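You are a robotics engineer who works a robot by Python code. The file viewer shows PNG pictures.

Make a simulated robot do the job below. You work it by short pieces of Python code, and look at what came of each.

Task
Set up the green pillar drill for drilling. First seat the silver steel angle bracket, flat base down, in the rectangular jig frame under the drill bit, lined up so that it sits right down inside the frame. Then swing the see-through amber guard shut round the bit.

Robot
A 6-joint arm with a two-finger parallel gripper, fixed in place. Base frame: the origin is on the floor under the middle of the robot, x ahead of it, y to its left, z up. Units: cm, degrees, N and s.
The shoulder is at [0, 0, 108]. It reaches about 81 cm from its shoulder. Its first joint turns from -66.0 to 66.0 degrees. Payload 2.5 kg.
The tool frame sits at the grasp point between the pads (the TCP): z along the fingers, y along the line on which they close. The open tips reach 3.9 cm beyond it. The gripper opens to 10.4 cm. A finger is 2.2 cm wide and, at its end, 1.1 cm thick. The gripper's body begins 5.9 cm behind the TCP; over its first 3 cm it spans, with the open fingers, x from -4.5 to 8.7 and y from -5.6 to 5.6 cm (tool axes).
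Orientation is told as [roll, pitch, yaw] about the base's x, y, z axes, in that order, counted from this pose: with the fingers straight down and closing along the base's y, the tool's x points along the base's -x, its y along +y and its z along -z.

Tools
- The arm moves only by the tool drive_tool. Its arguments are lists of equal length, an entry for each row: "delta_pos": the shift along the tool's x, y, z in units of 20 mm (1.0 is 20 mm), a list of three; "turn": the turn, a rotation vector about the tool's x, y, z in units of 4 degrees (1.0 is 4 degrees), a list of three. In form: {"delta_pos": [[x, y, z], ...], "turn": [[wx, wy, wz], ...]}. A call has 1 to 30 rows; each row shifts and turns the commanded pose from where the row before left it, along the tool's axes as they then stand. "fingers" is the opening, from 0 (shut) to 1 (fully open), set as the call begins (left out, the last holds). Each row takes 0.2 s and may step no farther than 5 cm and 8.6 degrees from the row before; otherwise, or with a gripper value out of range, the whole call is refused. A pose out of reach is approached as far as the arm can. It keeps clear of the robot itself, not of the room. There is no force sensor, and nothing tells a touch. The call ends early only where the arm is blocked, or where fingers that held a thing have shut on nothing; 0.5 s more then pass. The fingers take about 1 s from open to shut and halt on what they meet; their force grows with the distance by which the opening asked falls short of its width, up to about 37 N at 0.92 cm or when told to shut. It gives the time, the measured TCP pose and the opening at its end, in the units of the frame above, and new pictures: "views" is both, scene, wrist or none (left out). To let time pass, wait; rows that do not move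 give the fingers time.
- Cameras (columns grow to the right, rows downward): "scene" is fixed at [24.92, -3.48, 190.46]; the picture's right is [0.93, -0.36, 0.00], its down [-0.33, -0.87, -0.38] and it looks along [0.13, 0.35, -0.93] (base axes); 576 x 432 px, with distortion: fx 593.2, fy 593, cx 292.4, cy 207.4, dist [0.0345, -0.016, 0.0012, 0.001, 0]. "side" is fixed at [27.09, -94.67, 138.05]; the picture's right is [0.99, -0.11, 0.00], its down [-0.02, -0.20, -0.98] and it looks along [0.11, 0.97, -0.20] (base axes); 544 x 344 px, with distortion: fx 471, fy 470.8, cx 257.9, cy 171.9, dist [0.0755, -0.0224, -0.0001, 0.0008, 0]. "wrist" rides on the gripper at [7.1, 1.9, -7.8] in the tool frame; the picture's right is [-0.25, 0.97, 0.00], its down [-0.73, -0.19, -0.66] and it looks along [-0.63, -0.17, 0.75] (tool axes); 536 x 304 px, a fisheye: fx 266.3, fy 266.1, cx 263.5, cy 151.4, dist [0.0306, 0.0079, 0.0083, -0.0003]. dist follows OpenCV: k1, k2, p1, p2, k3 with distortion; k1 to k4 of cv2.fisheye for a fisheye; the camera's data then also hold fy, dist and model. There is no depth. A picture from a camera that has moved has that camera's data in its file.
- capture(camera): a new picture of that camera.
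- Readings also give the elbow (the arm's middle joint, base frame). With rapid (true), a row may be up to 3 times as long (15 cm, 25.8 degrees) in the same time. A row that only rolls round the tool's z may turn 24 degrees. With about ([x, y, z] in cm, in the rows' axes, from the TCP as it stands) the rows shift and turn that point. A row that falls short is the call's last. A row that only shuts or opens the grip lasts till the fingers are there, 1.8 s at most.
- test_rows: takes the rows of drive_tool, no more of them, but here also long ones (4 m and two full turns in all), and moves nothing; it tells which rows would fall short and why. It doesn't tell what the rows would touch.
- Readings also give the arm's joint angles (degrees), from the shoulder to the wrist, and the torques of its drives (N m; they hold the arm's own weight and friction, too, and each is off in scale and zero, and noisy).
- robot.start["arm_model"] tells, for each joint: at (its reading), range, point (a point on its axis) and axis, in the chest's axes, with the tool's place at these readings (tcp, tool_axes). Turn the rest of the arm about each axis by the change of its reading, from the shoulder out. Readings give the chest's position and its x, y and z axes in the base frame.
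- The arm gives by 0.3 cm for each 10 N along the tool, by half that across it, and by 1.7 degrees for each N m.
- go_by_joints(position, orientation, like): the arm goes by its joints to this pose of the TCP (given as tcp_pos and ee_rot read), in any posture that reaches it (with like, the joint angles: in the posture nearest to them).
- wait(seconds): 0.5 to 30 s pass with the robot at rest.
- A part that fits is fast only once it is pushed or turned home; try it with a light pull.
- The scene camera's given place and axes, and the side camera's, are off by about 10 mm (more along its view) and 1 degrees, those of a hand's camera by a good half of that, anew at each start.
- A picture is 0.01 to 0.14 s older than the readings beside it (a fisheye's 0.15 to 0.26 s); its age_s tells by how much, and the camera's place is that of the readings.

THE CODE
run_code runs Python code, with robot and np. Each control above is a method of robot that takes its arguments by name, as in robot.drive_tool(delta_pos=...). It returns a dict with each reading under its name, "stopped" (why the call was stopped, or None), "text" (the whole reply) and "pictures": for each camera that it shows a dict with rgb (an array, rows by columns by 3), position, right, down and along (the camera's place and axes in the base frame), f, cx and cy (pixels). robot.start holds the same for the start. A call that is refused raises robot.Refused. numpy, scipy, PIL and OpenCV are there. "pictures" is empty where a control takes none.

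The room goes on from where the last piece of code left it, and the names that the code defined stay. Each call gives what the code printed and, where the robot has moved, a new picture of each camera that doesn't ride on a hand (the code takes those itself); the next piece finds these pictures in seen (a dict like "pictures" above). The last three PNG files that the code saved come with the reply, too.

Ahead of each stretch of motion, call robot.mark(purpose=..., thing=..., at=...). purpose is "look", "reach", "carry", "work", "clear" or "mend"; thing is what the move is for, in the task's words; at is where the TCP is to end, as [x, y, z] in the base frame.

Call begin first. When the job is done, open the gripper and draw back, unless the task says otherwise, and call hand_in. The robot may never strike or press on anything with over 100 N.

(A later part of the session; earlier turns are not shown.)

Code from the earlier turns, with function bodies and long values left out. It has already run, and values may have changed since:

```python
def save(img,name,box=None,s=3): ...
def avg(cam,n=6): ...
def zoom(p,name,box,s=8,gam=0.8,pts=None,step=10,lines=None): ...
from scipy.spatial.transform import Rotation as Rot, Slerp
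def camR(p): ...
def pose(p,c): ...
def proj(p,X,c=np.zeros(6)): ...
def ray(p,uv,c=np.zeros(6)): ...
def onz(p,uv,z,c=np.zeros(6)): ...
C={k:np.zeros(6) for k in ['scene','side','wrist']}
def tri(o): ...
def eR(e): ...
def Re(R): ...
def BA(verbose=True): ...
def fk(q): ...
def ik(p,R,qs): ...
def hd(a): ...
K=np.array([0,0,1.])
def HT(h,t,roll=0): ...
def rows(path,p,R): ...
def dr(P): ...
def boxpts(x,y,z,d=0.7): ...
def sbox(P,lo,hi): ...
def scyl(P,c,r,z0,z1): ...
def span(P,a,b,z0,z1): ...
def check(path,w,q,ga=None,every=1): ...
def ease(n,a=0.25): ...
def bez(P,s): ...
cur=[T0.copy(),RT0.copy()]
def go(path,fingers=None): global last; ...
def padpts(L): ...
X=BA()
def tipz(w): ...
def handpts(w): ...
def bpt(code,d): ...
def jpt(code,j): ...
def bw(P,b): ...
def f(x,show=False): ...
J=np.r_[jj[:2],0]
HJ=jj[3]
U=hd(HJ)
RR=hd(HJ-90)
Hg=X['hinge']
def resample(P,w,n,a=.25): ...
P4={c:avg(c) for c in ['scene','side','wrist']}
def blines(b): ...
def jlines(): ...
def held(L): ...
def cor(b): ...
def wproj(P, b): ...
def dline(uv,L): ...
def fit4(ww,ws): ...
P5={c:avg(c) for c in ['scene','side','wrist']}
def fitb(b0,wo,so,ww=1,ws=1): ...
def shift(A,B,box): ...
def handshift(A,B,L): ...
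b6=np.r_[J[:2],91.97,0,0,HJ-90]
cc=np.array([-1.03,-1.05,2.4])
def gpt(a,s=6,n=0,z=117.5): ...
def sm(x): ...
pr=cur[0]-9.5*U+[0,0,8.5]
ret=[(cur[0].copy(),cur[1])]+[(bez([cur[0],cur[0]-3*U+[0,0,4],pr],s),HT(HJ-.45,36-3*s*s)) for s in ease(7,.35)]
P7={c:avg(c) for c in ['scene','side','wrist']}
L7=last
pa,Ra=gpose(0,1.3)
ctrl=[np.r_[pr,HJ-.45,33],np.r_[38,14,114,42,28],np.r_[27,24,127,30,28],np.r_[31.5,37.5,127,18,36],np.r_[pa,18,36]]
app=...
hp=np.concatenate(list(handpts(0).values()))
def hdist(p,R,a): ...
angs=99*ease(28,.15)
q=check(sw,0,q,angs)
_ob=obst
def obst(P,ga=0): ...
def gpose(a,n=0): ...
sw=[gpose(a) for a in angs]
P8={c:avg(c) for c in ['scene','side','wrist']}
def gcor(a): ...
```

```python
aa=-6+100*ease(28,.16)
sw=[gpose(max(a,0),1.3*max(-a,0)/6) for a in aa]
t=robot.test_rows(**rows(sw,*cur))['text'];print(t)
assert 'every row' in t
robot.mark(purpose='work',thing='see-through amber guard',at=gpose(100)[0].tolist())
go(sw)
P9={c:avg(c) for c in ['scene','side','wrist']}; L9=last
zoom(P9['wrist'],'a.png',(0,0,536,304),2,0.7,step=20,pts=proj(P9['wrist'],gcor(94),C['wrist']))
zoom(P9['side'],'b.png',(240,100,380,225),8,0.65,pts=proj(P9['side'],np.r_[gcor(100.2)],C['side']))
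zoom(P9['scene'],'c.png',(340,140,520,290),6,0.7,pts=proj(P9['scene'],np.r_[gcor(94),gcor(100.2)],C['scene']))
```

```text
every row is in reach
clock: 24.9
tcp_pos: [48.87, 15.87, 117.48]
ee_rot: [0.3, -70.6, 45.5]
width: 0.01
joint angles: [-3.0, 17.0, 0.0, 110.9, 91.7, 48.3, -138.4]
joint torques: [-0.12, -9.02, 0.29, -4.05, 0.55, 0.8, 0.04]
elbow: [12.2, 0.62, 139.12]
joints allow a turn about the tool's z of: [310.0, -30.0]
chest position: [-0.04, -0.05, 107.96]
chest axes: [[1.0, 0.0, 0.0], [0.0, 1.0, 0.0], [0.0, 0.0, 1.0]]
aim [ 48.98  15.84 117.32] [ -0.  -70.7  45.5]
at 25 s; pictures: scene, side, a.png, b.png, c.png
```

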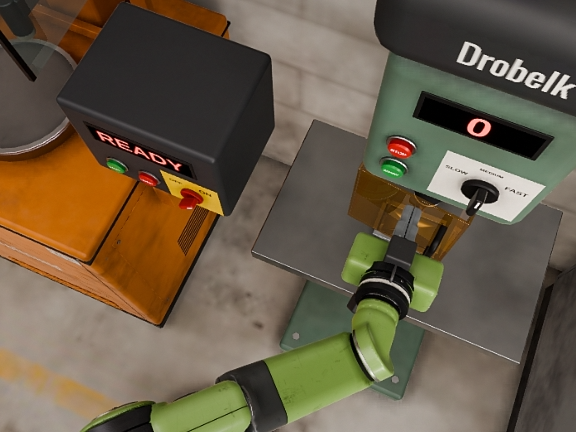

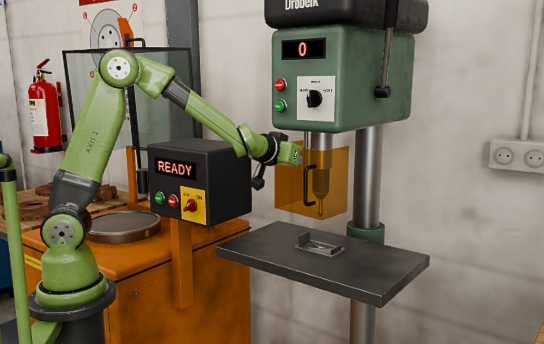

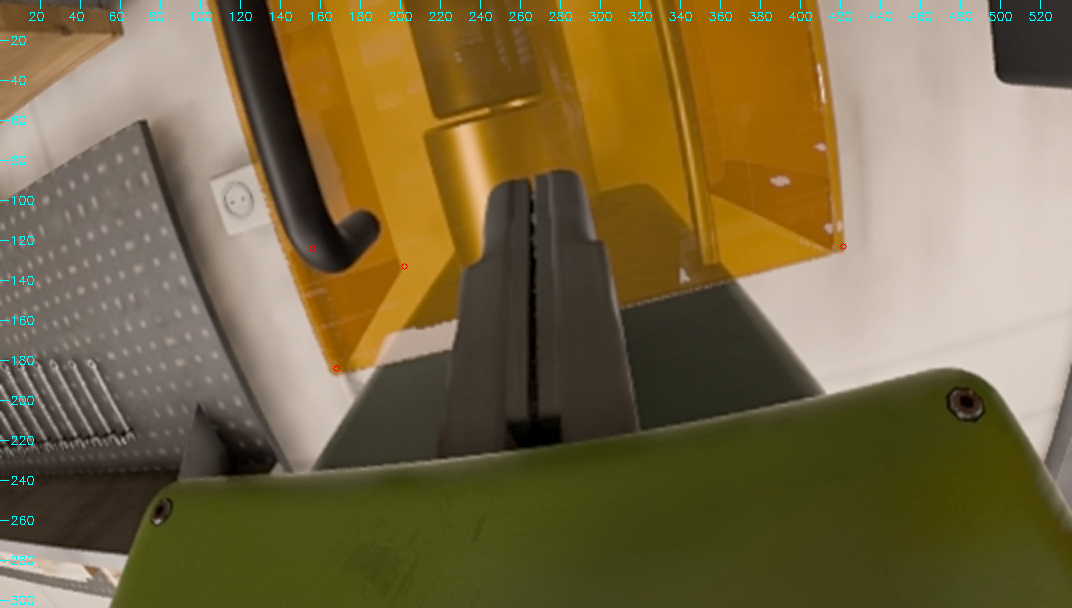

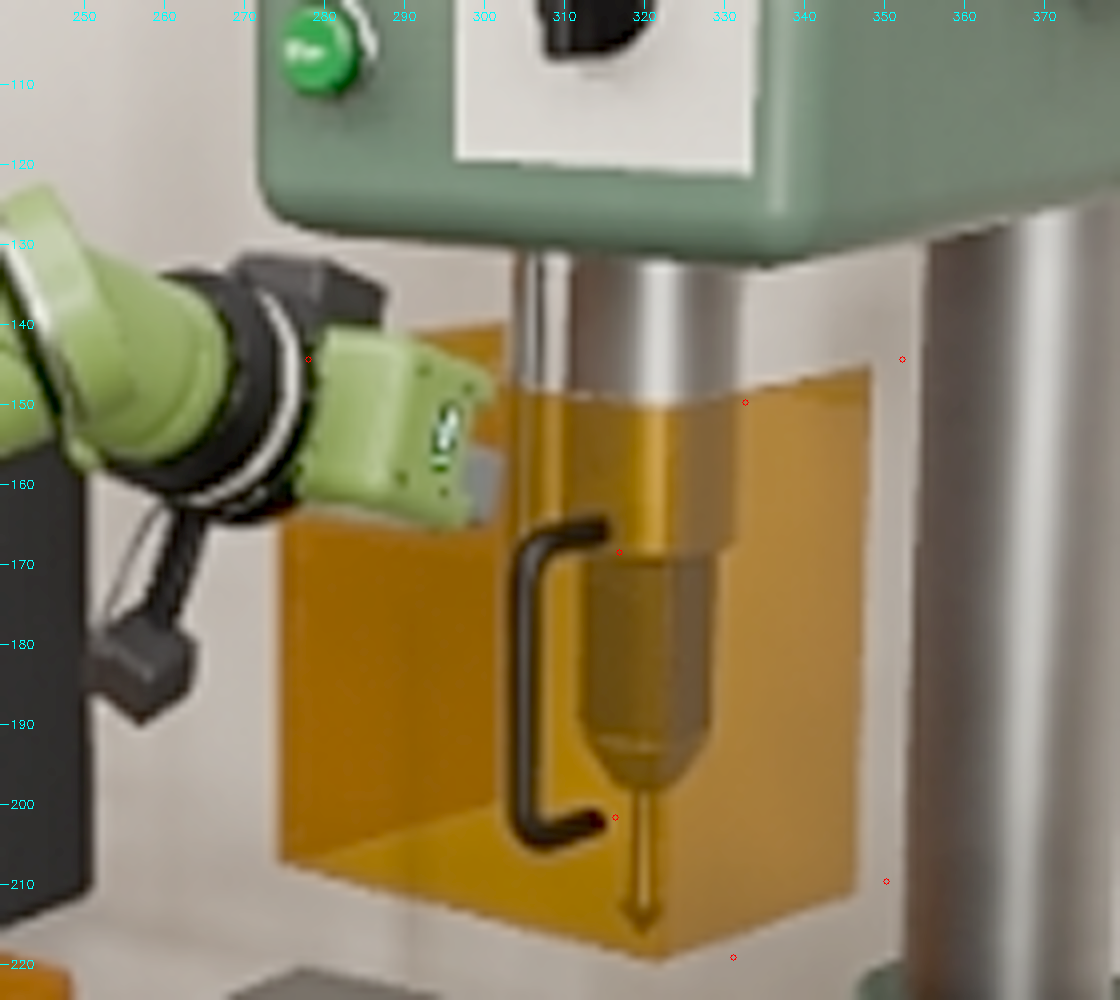

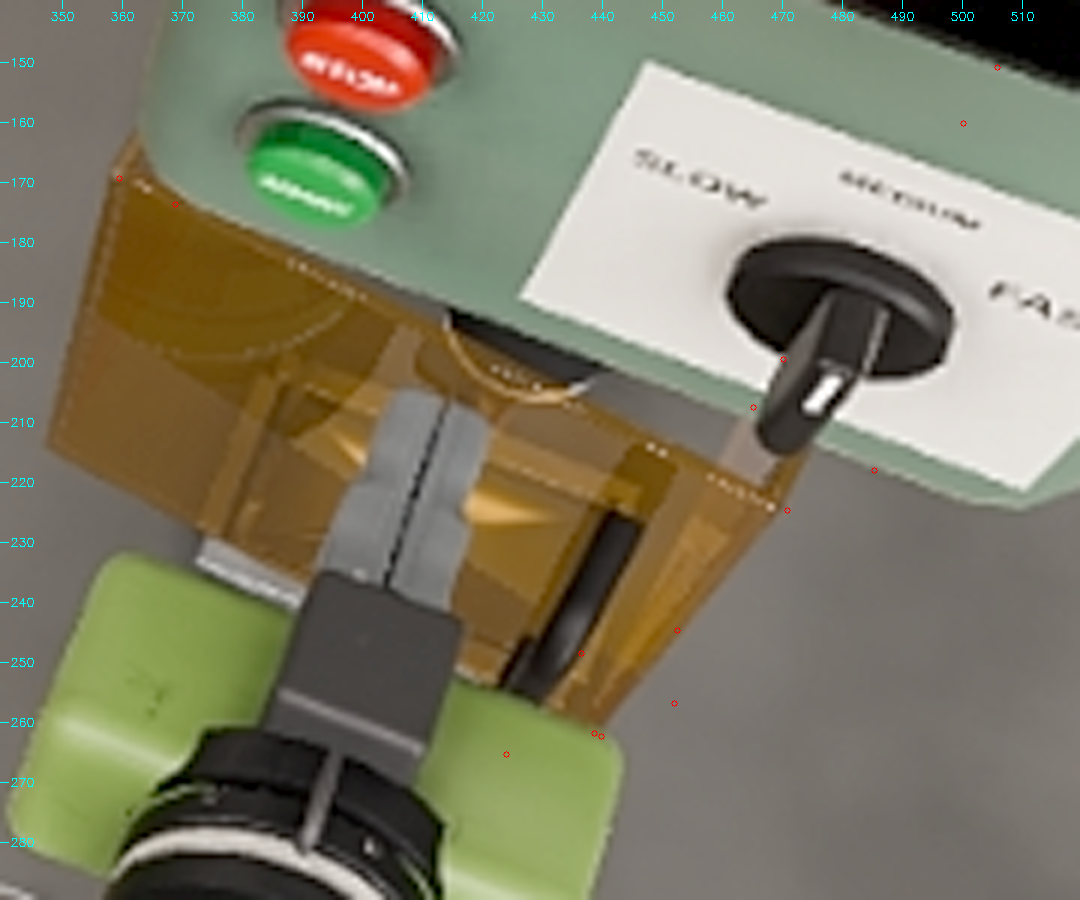

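```python
sw=[gpose(a) for a in 94+7.9*ease(6,.35)]
robot.mark(purpose='work',thing='see-through amber guard',at=sw[-1][0].tolist())
go(sw)
P10={c:avg(c) for c in ['scene','side','wrist']}; L10=last
zoom(P10['wrist'],'a.png',(0,0,536,304),2,0.7,step=20,pts=proj(P10['wrist'],gcor(100.2),C['wrist']))
zoom(P10['side'],'b.png',(240,100,380,225),8,0.65,pts=proj(P9['side'],np.r_[gcor(100.2)],C['side']))
zoom(P10['scene'],'c.png',(340,140,520,290),6,0.7,pts=proj(P9['scene'],np.r_[gcor(100.2)],C['scene']))
```

```text
clock: 26.5
tcp_pos: [50.81, 15.47, 117.36]
ee_rot: [0.2, -71.8, 45.9]
width: 0.01
joint angles: [-1.9, 20.1, 0.0, 107.2, 90.8, 50.1, -138.8]
joint torques: [0.45, -7.69, 0.23, -5.91, 1.2, 0.39, 0.07]
elbow: [13.79, 0.41, 138.14]
joints allow a turn about the tool's z of: [310.0, -30.0]
chest position: [-0.06, -0.05, 107.96]
chest axes: [[1.0, 0.0, 0.0002], [0.0, 1.0, 0.0001], [-0.0002, -0.0001, 1.0]]
aim [ 51.08  15.49 117.26] [ -0.  -72.   45.5]
at 27 s; pictures: scene, side, a.png, b.png, c.png
```

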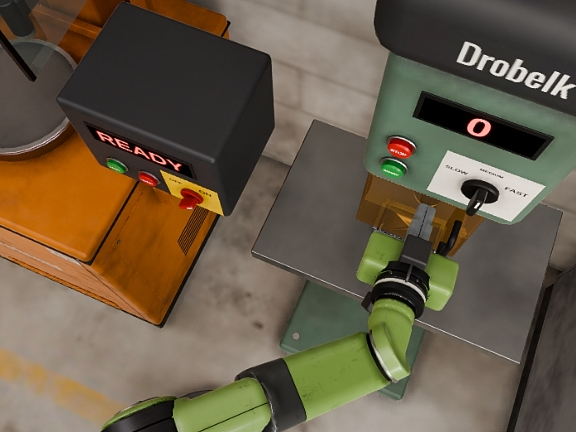

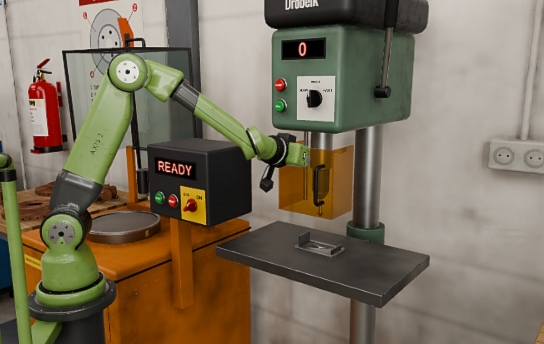

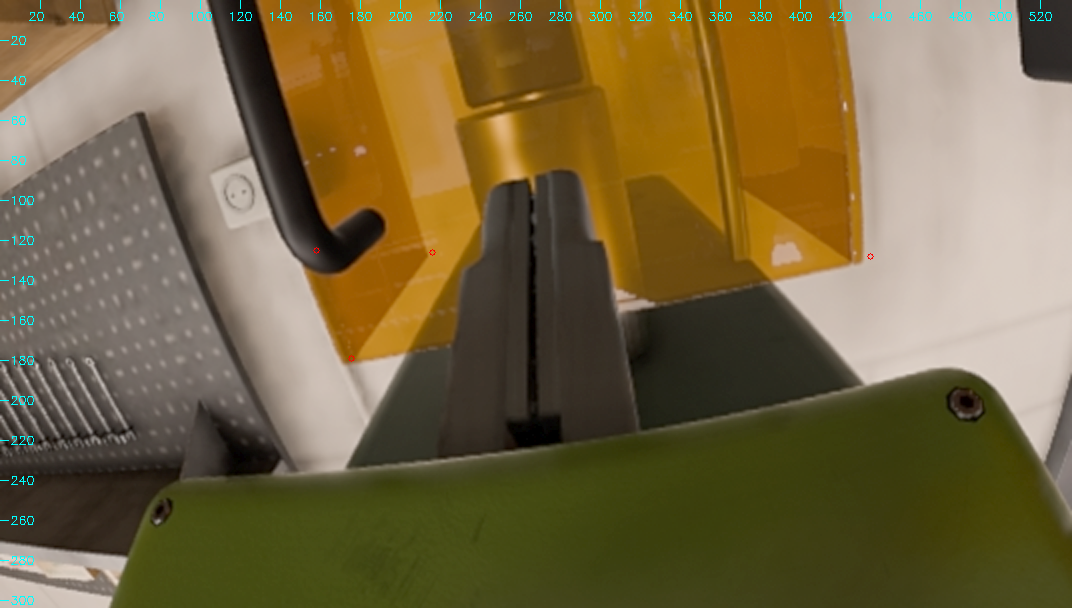

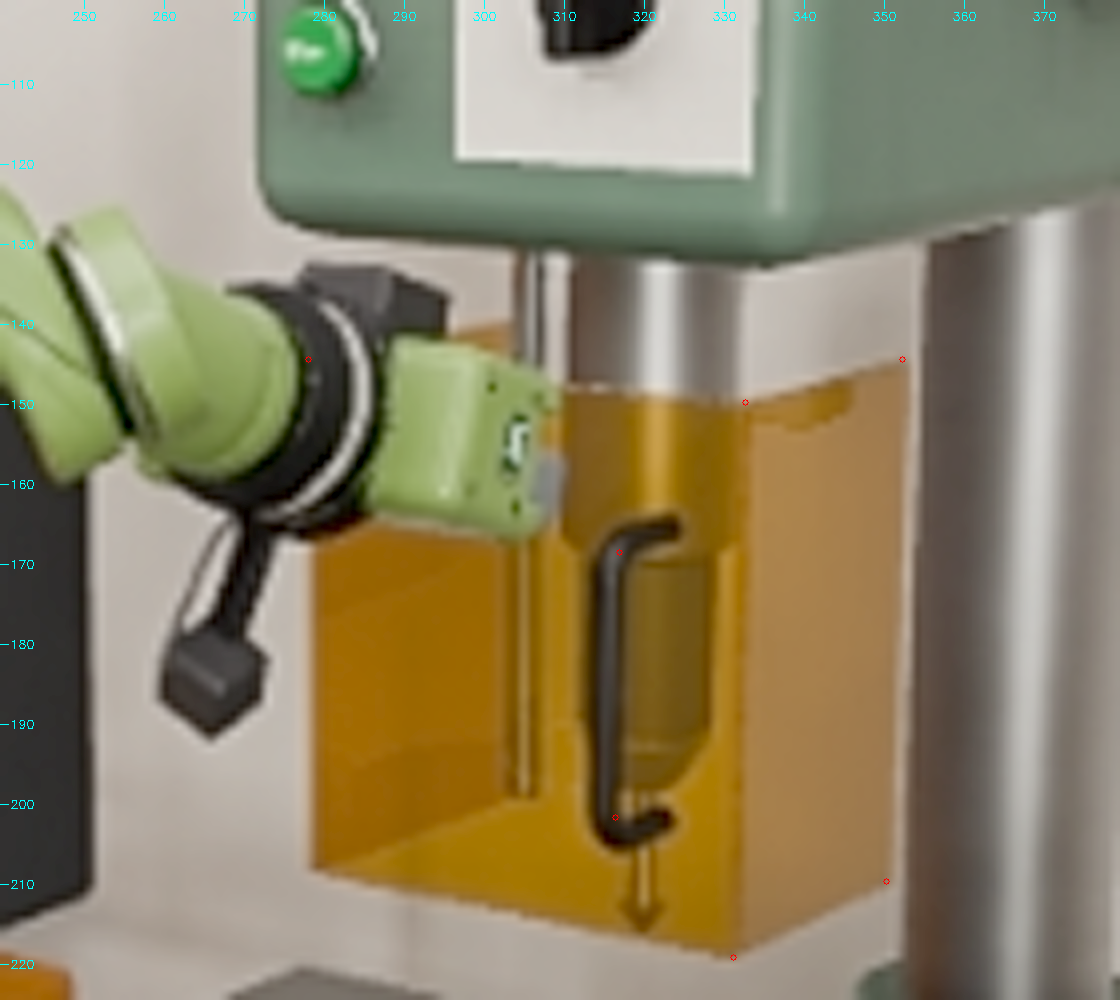

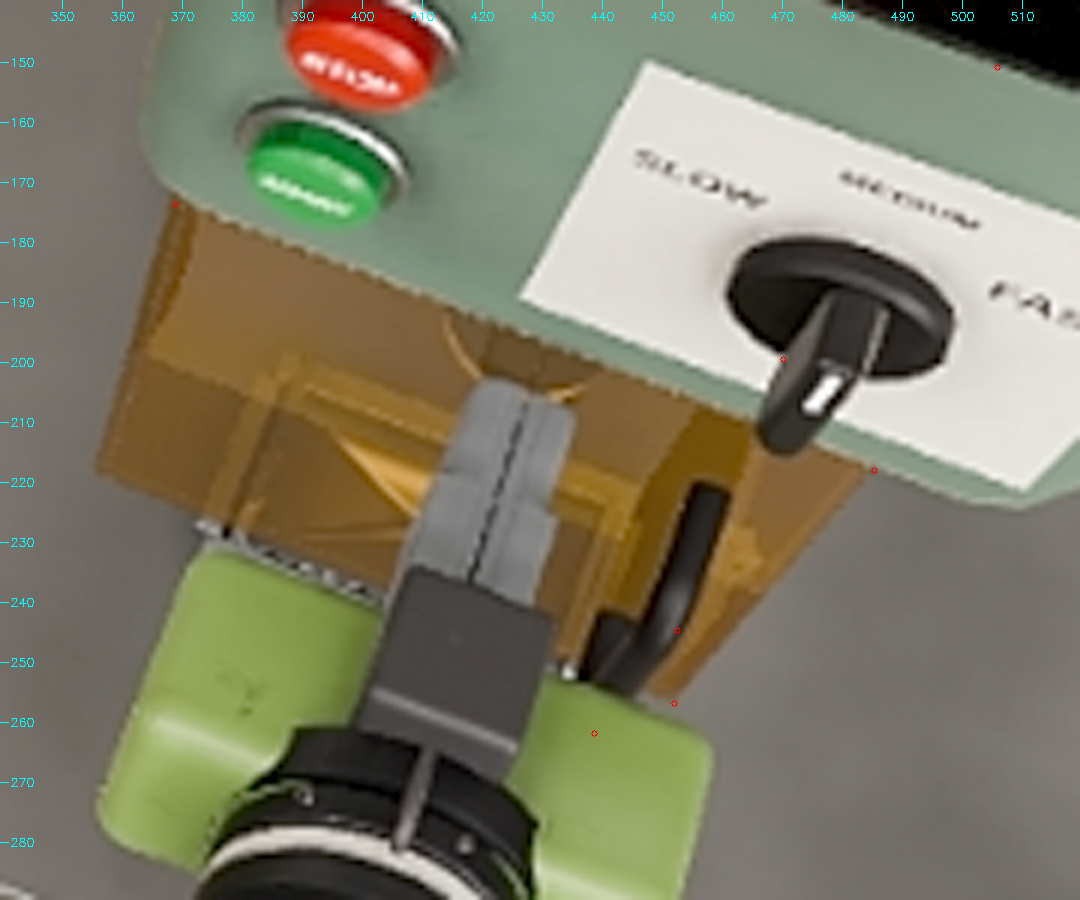

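```python
c0=cur[0].copy();Rc=cur[1].copy()
d=-U+0.25*K
pm=c0+7*d; pe=c0+17*d
r1=[(c0+s*d,Rc) for s in (1.2,3.8,7)]
r2=[(c0+s*d,Rc) for s in (10,13,15.2,16.5,17)]
check(r1,0,L10['joint angles'],[100.2]*3);check(r2,10.4,L10['joint angles'],[100.2]*5)
t=robot.test_rows(**rows(r1+r2,*cur))['text'];print(t)
assert 'every row' in t
robot.mark(purpose='clear',thing='see-through amber guard',at=pe.tolist())
go(r1);go(r2,1.0)
P11={c:avg(c) for c in ['scene','side','wrist']}
zoom(P11['wrist'],'a.png',(0,0,536,304),2,0.7,step=20)
zoom(P11['side'],'b.png',(250,120,380,270),7,0.65,pts=proj(P9['side'],np.r_[gcor(100.2),cor(b6)],C['side']))
zoom(P11['scene'],'c.png',(340,140,520,290),6,0.7,pts=proj(P9['scene'],np.r_[gcor(100.2),cor(b6)],C['scene']))
```

```text
0 [ 50.24  14.63 117.56] [  -1.   19.    0.  109.   91.   51. -139.] 0.0 {'bit': (4.3, 'fing'), 'head': (5.2, 'fing'), 'guard': (0.7, 'fing')}
1 [ 48.42  12.78 118.21] [   2.   16.    0.  112.   88.   54. -140.] 0.0 {'bit': (6.9, 'fing'), 'head': (5.4, 'fing'), 'guard': (3.3, 'fing')}
2 [ 46.18  10.5  119.01] [   6.   12.    0.  116.   83.   57. -140.] 0.0 {'head': (6.1, 'fing'), 'guard': (6.5, 'fing')}
0 [ 44.07   8.36 119.76] [  11.    8.    0.  119.   78.   62. -140.] 0.0 {'head': (7.0, 'fing')}
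1 [ 41.97   6.22 120.51] [  16.    5.    0.  121.   73.   66. -140.] 0.0 {}
2 [ 40.43   4.65 121.06] [  20.    3.    0.  122.   69.   70. -140.] 0.0 {}
3 [ 39.52   3.72 121.39] [  22.    2.    0.  123.   67.   73. -140.] 0.0 {}
4 [ 39.17   3.36 121.51] [  23.    2.    0.  123.   66.   74. -140.] 0.0 {}
every row is in reach
clock: 27.6
tcp_pos: [46.17, 10.41, 118.93]
ee_rot: [0.1, -71.8, 45.8]
width: 0.01
joint angles: [6.6, 12.0, 0.0, 115.5, 82.6, 57.8, -139.6]
joint torques: [-0.51, -7.89, 0.1, -3.75, 0.77, 0.65, -0.08]
elbow: [9.46, -0.94, 139.89]
joints allow a turn about the tool's z of: [310.0, -30.0]
chest position: [-0.04, -0.05, 107.96]
chest axes: [[1.0, 0.0, 0.0], [0.0, 1.0, 0.0], [0.0, 0.0, 1.0]]
aim [ 46.18  10.5  119.01] [ -0.  -72.   45.5]
clock: 29.0
tcp_pos: [39.14, 3.43, 121.43]
ee_rot: [-0.2, -72.0, 45.6]
width: 10.39
joint angles: [22.9, 1.4, 0.0, 123.0, 65.9, 73.4, -140.5]
joint torques: [0.26, -5.45, 0.32, -3.77, 0.88, 0.81, -0.08]
elbow: [3.25, -1.41, 140.94]
joints allow a turn about the tool's z of: [310.0, -30.0]
chest position: [-0.04, -0.05, 107.96]
chest axes: [[1.0, 0.0, 0.0], [0.0, 1.0, 0.0], [0.0, 0.0, 1.0]]
aim [ 39.17   3.36 121.51] [ -0.  -72.   45.5]
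at 29 s; pictures: scene, side, a.png, b.png, c.png
```

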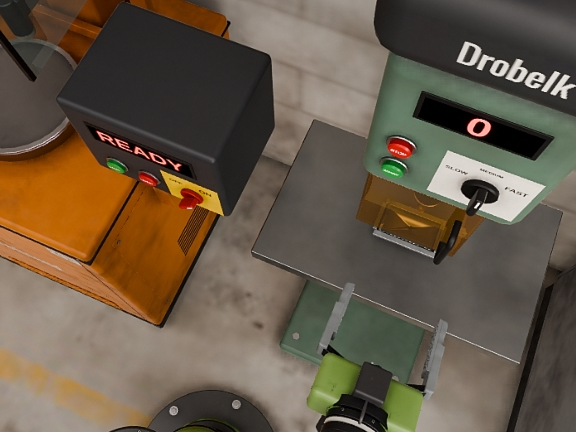

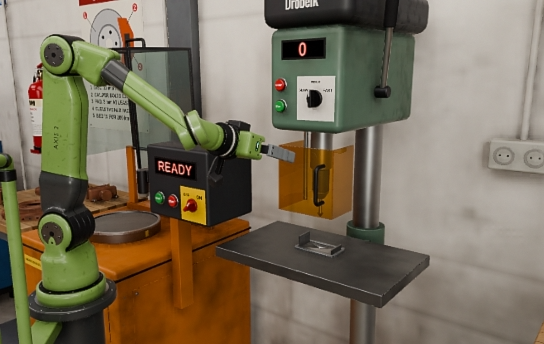

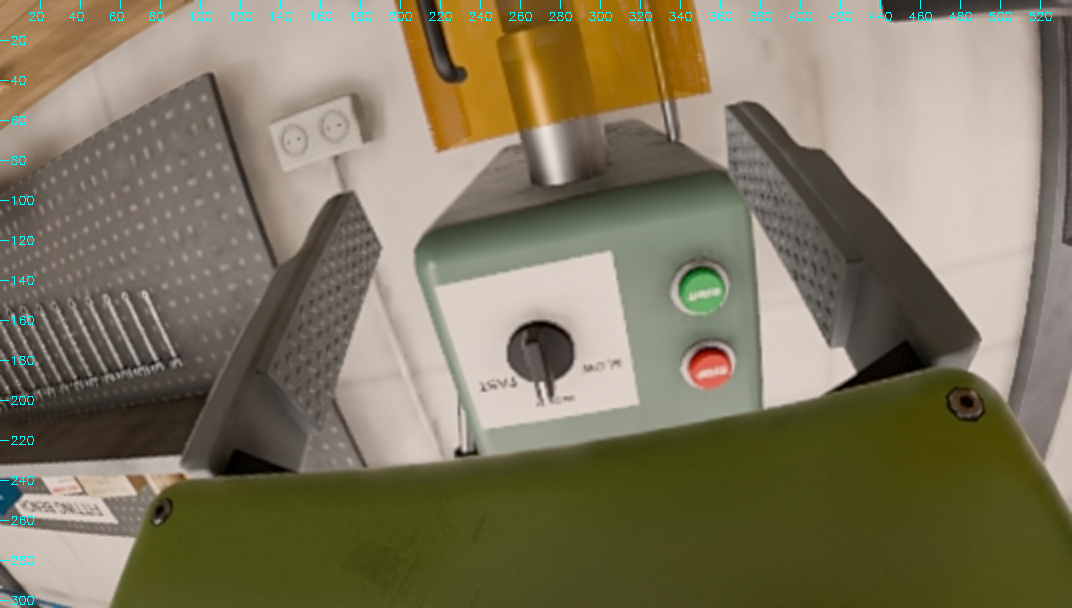

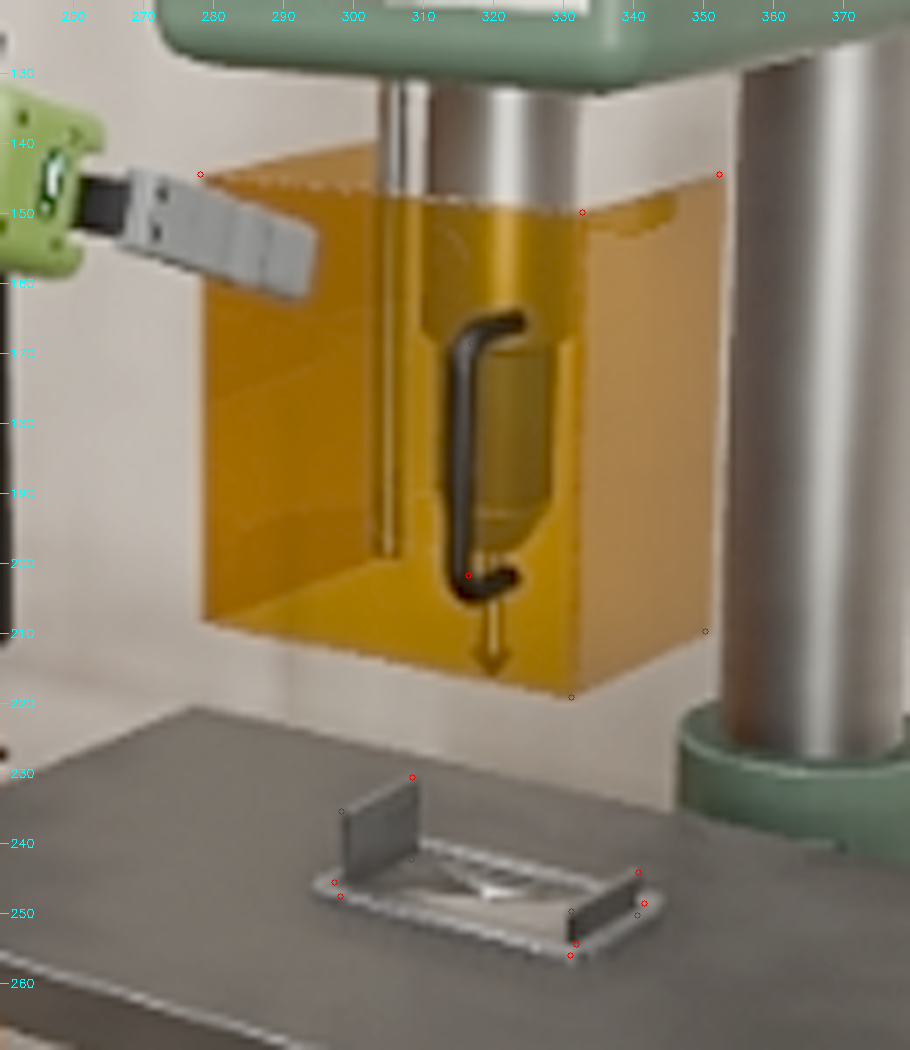

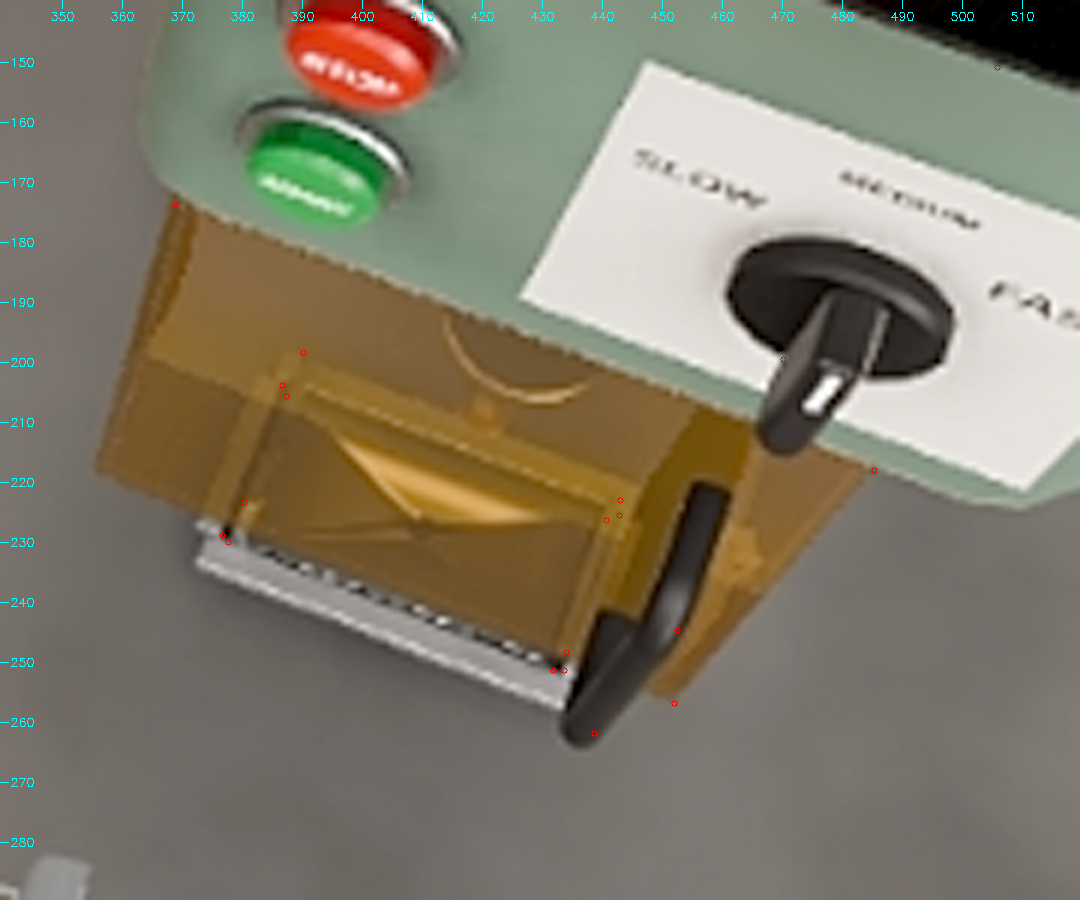

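Request:
hand_in()

```text
Handed in.
```

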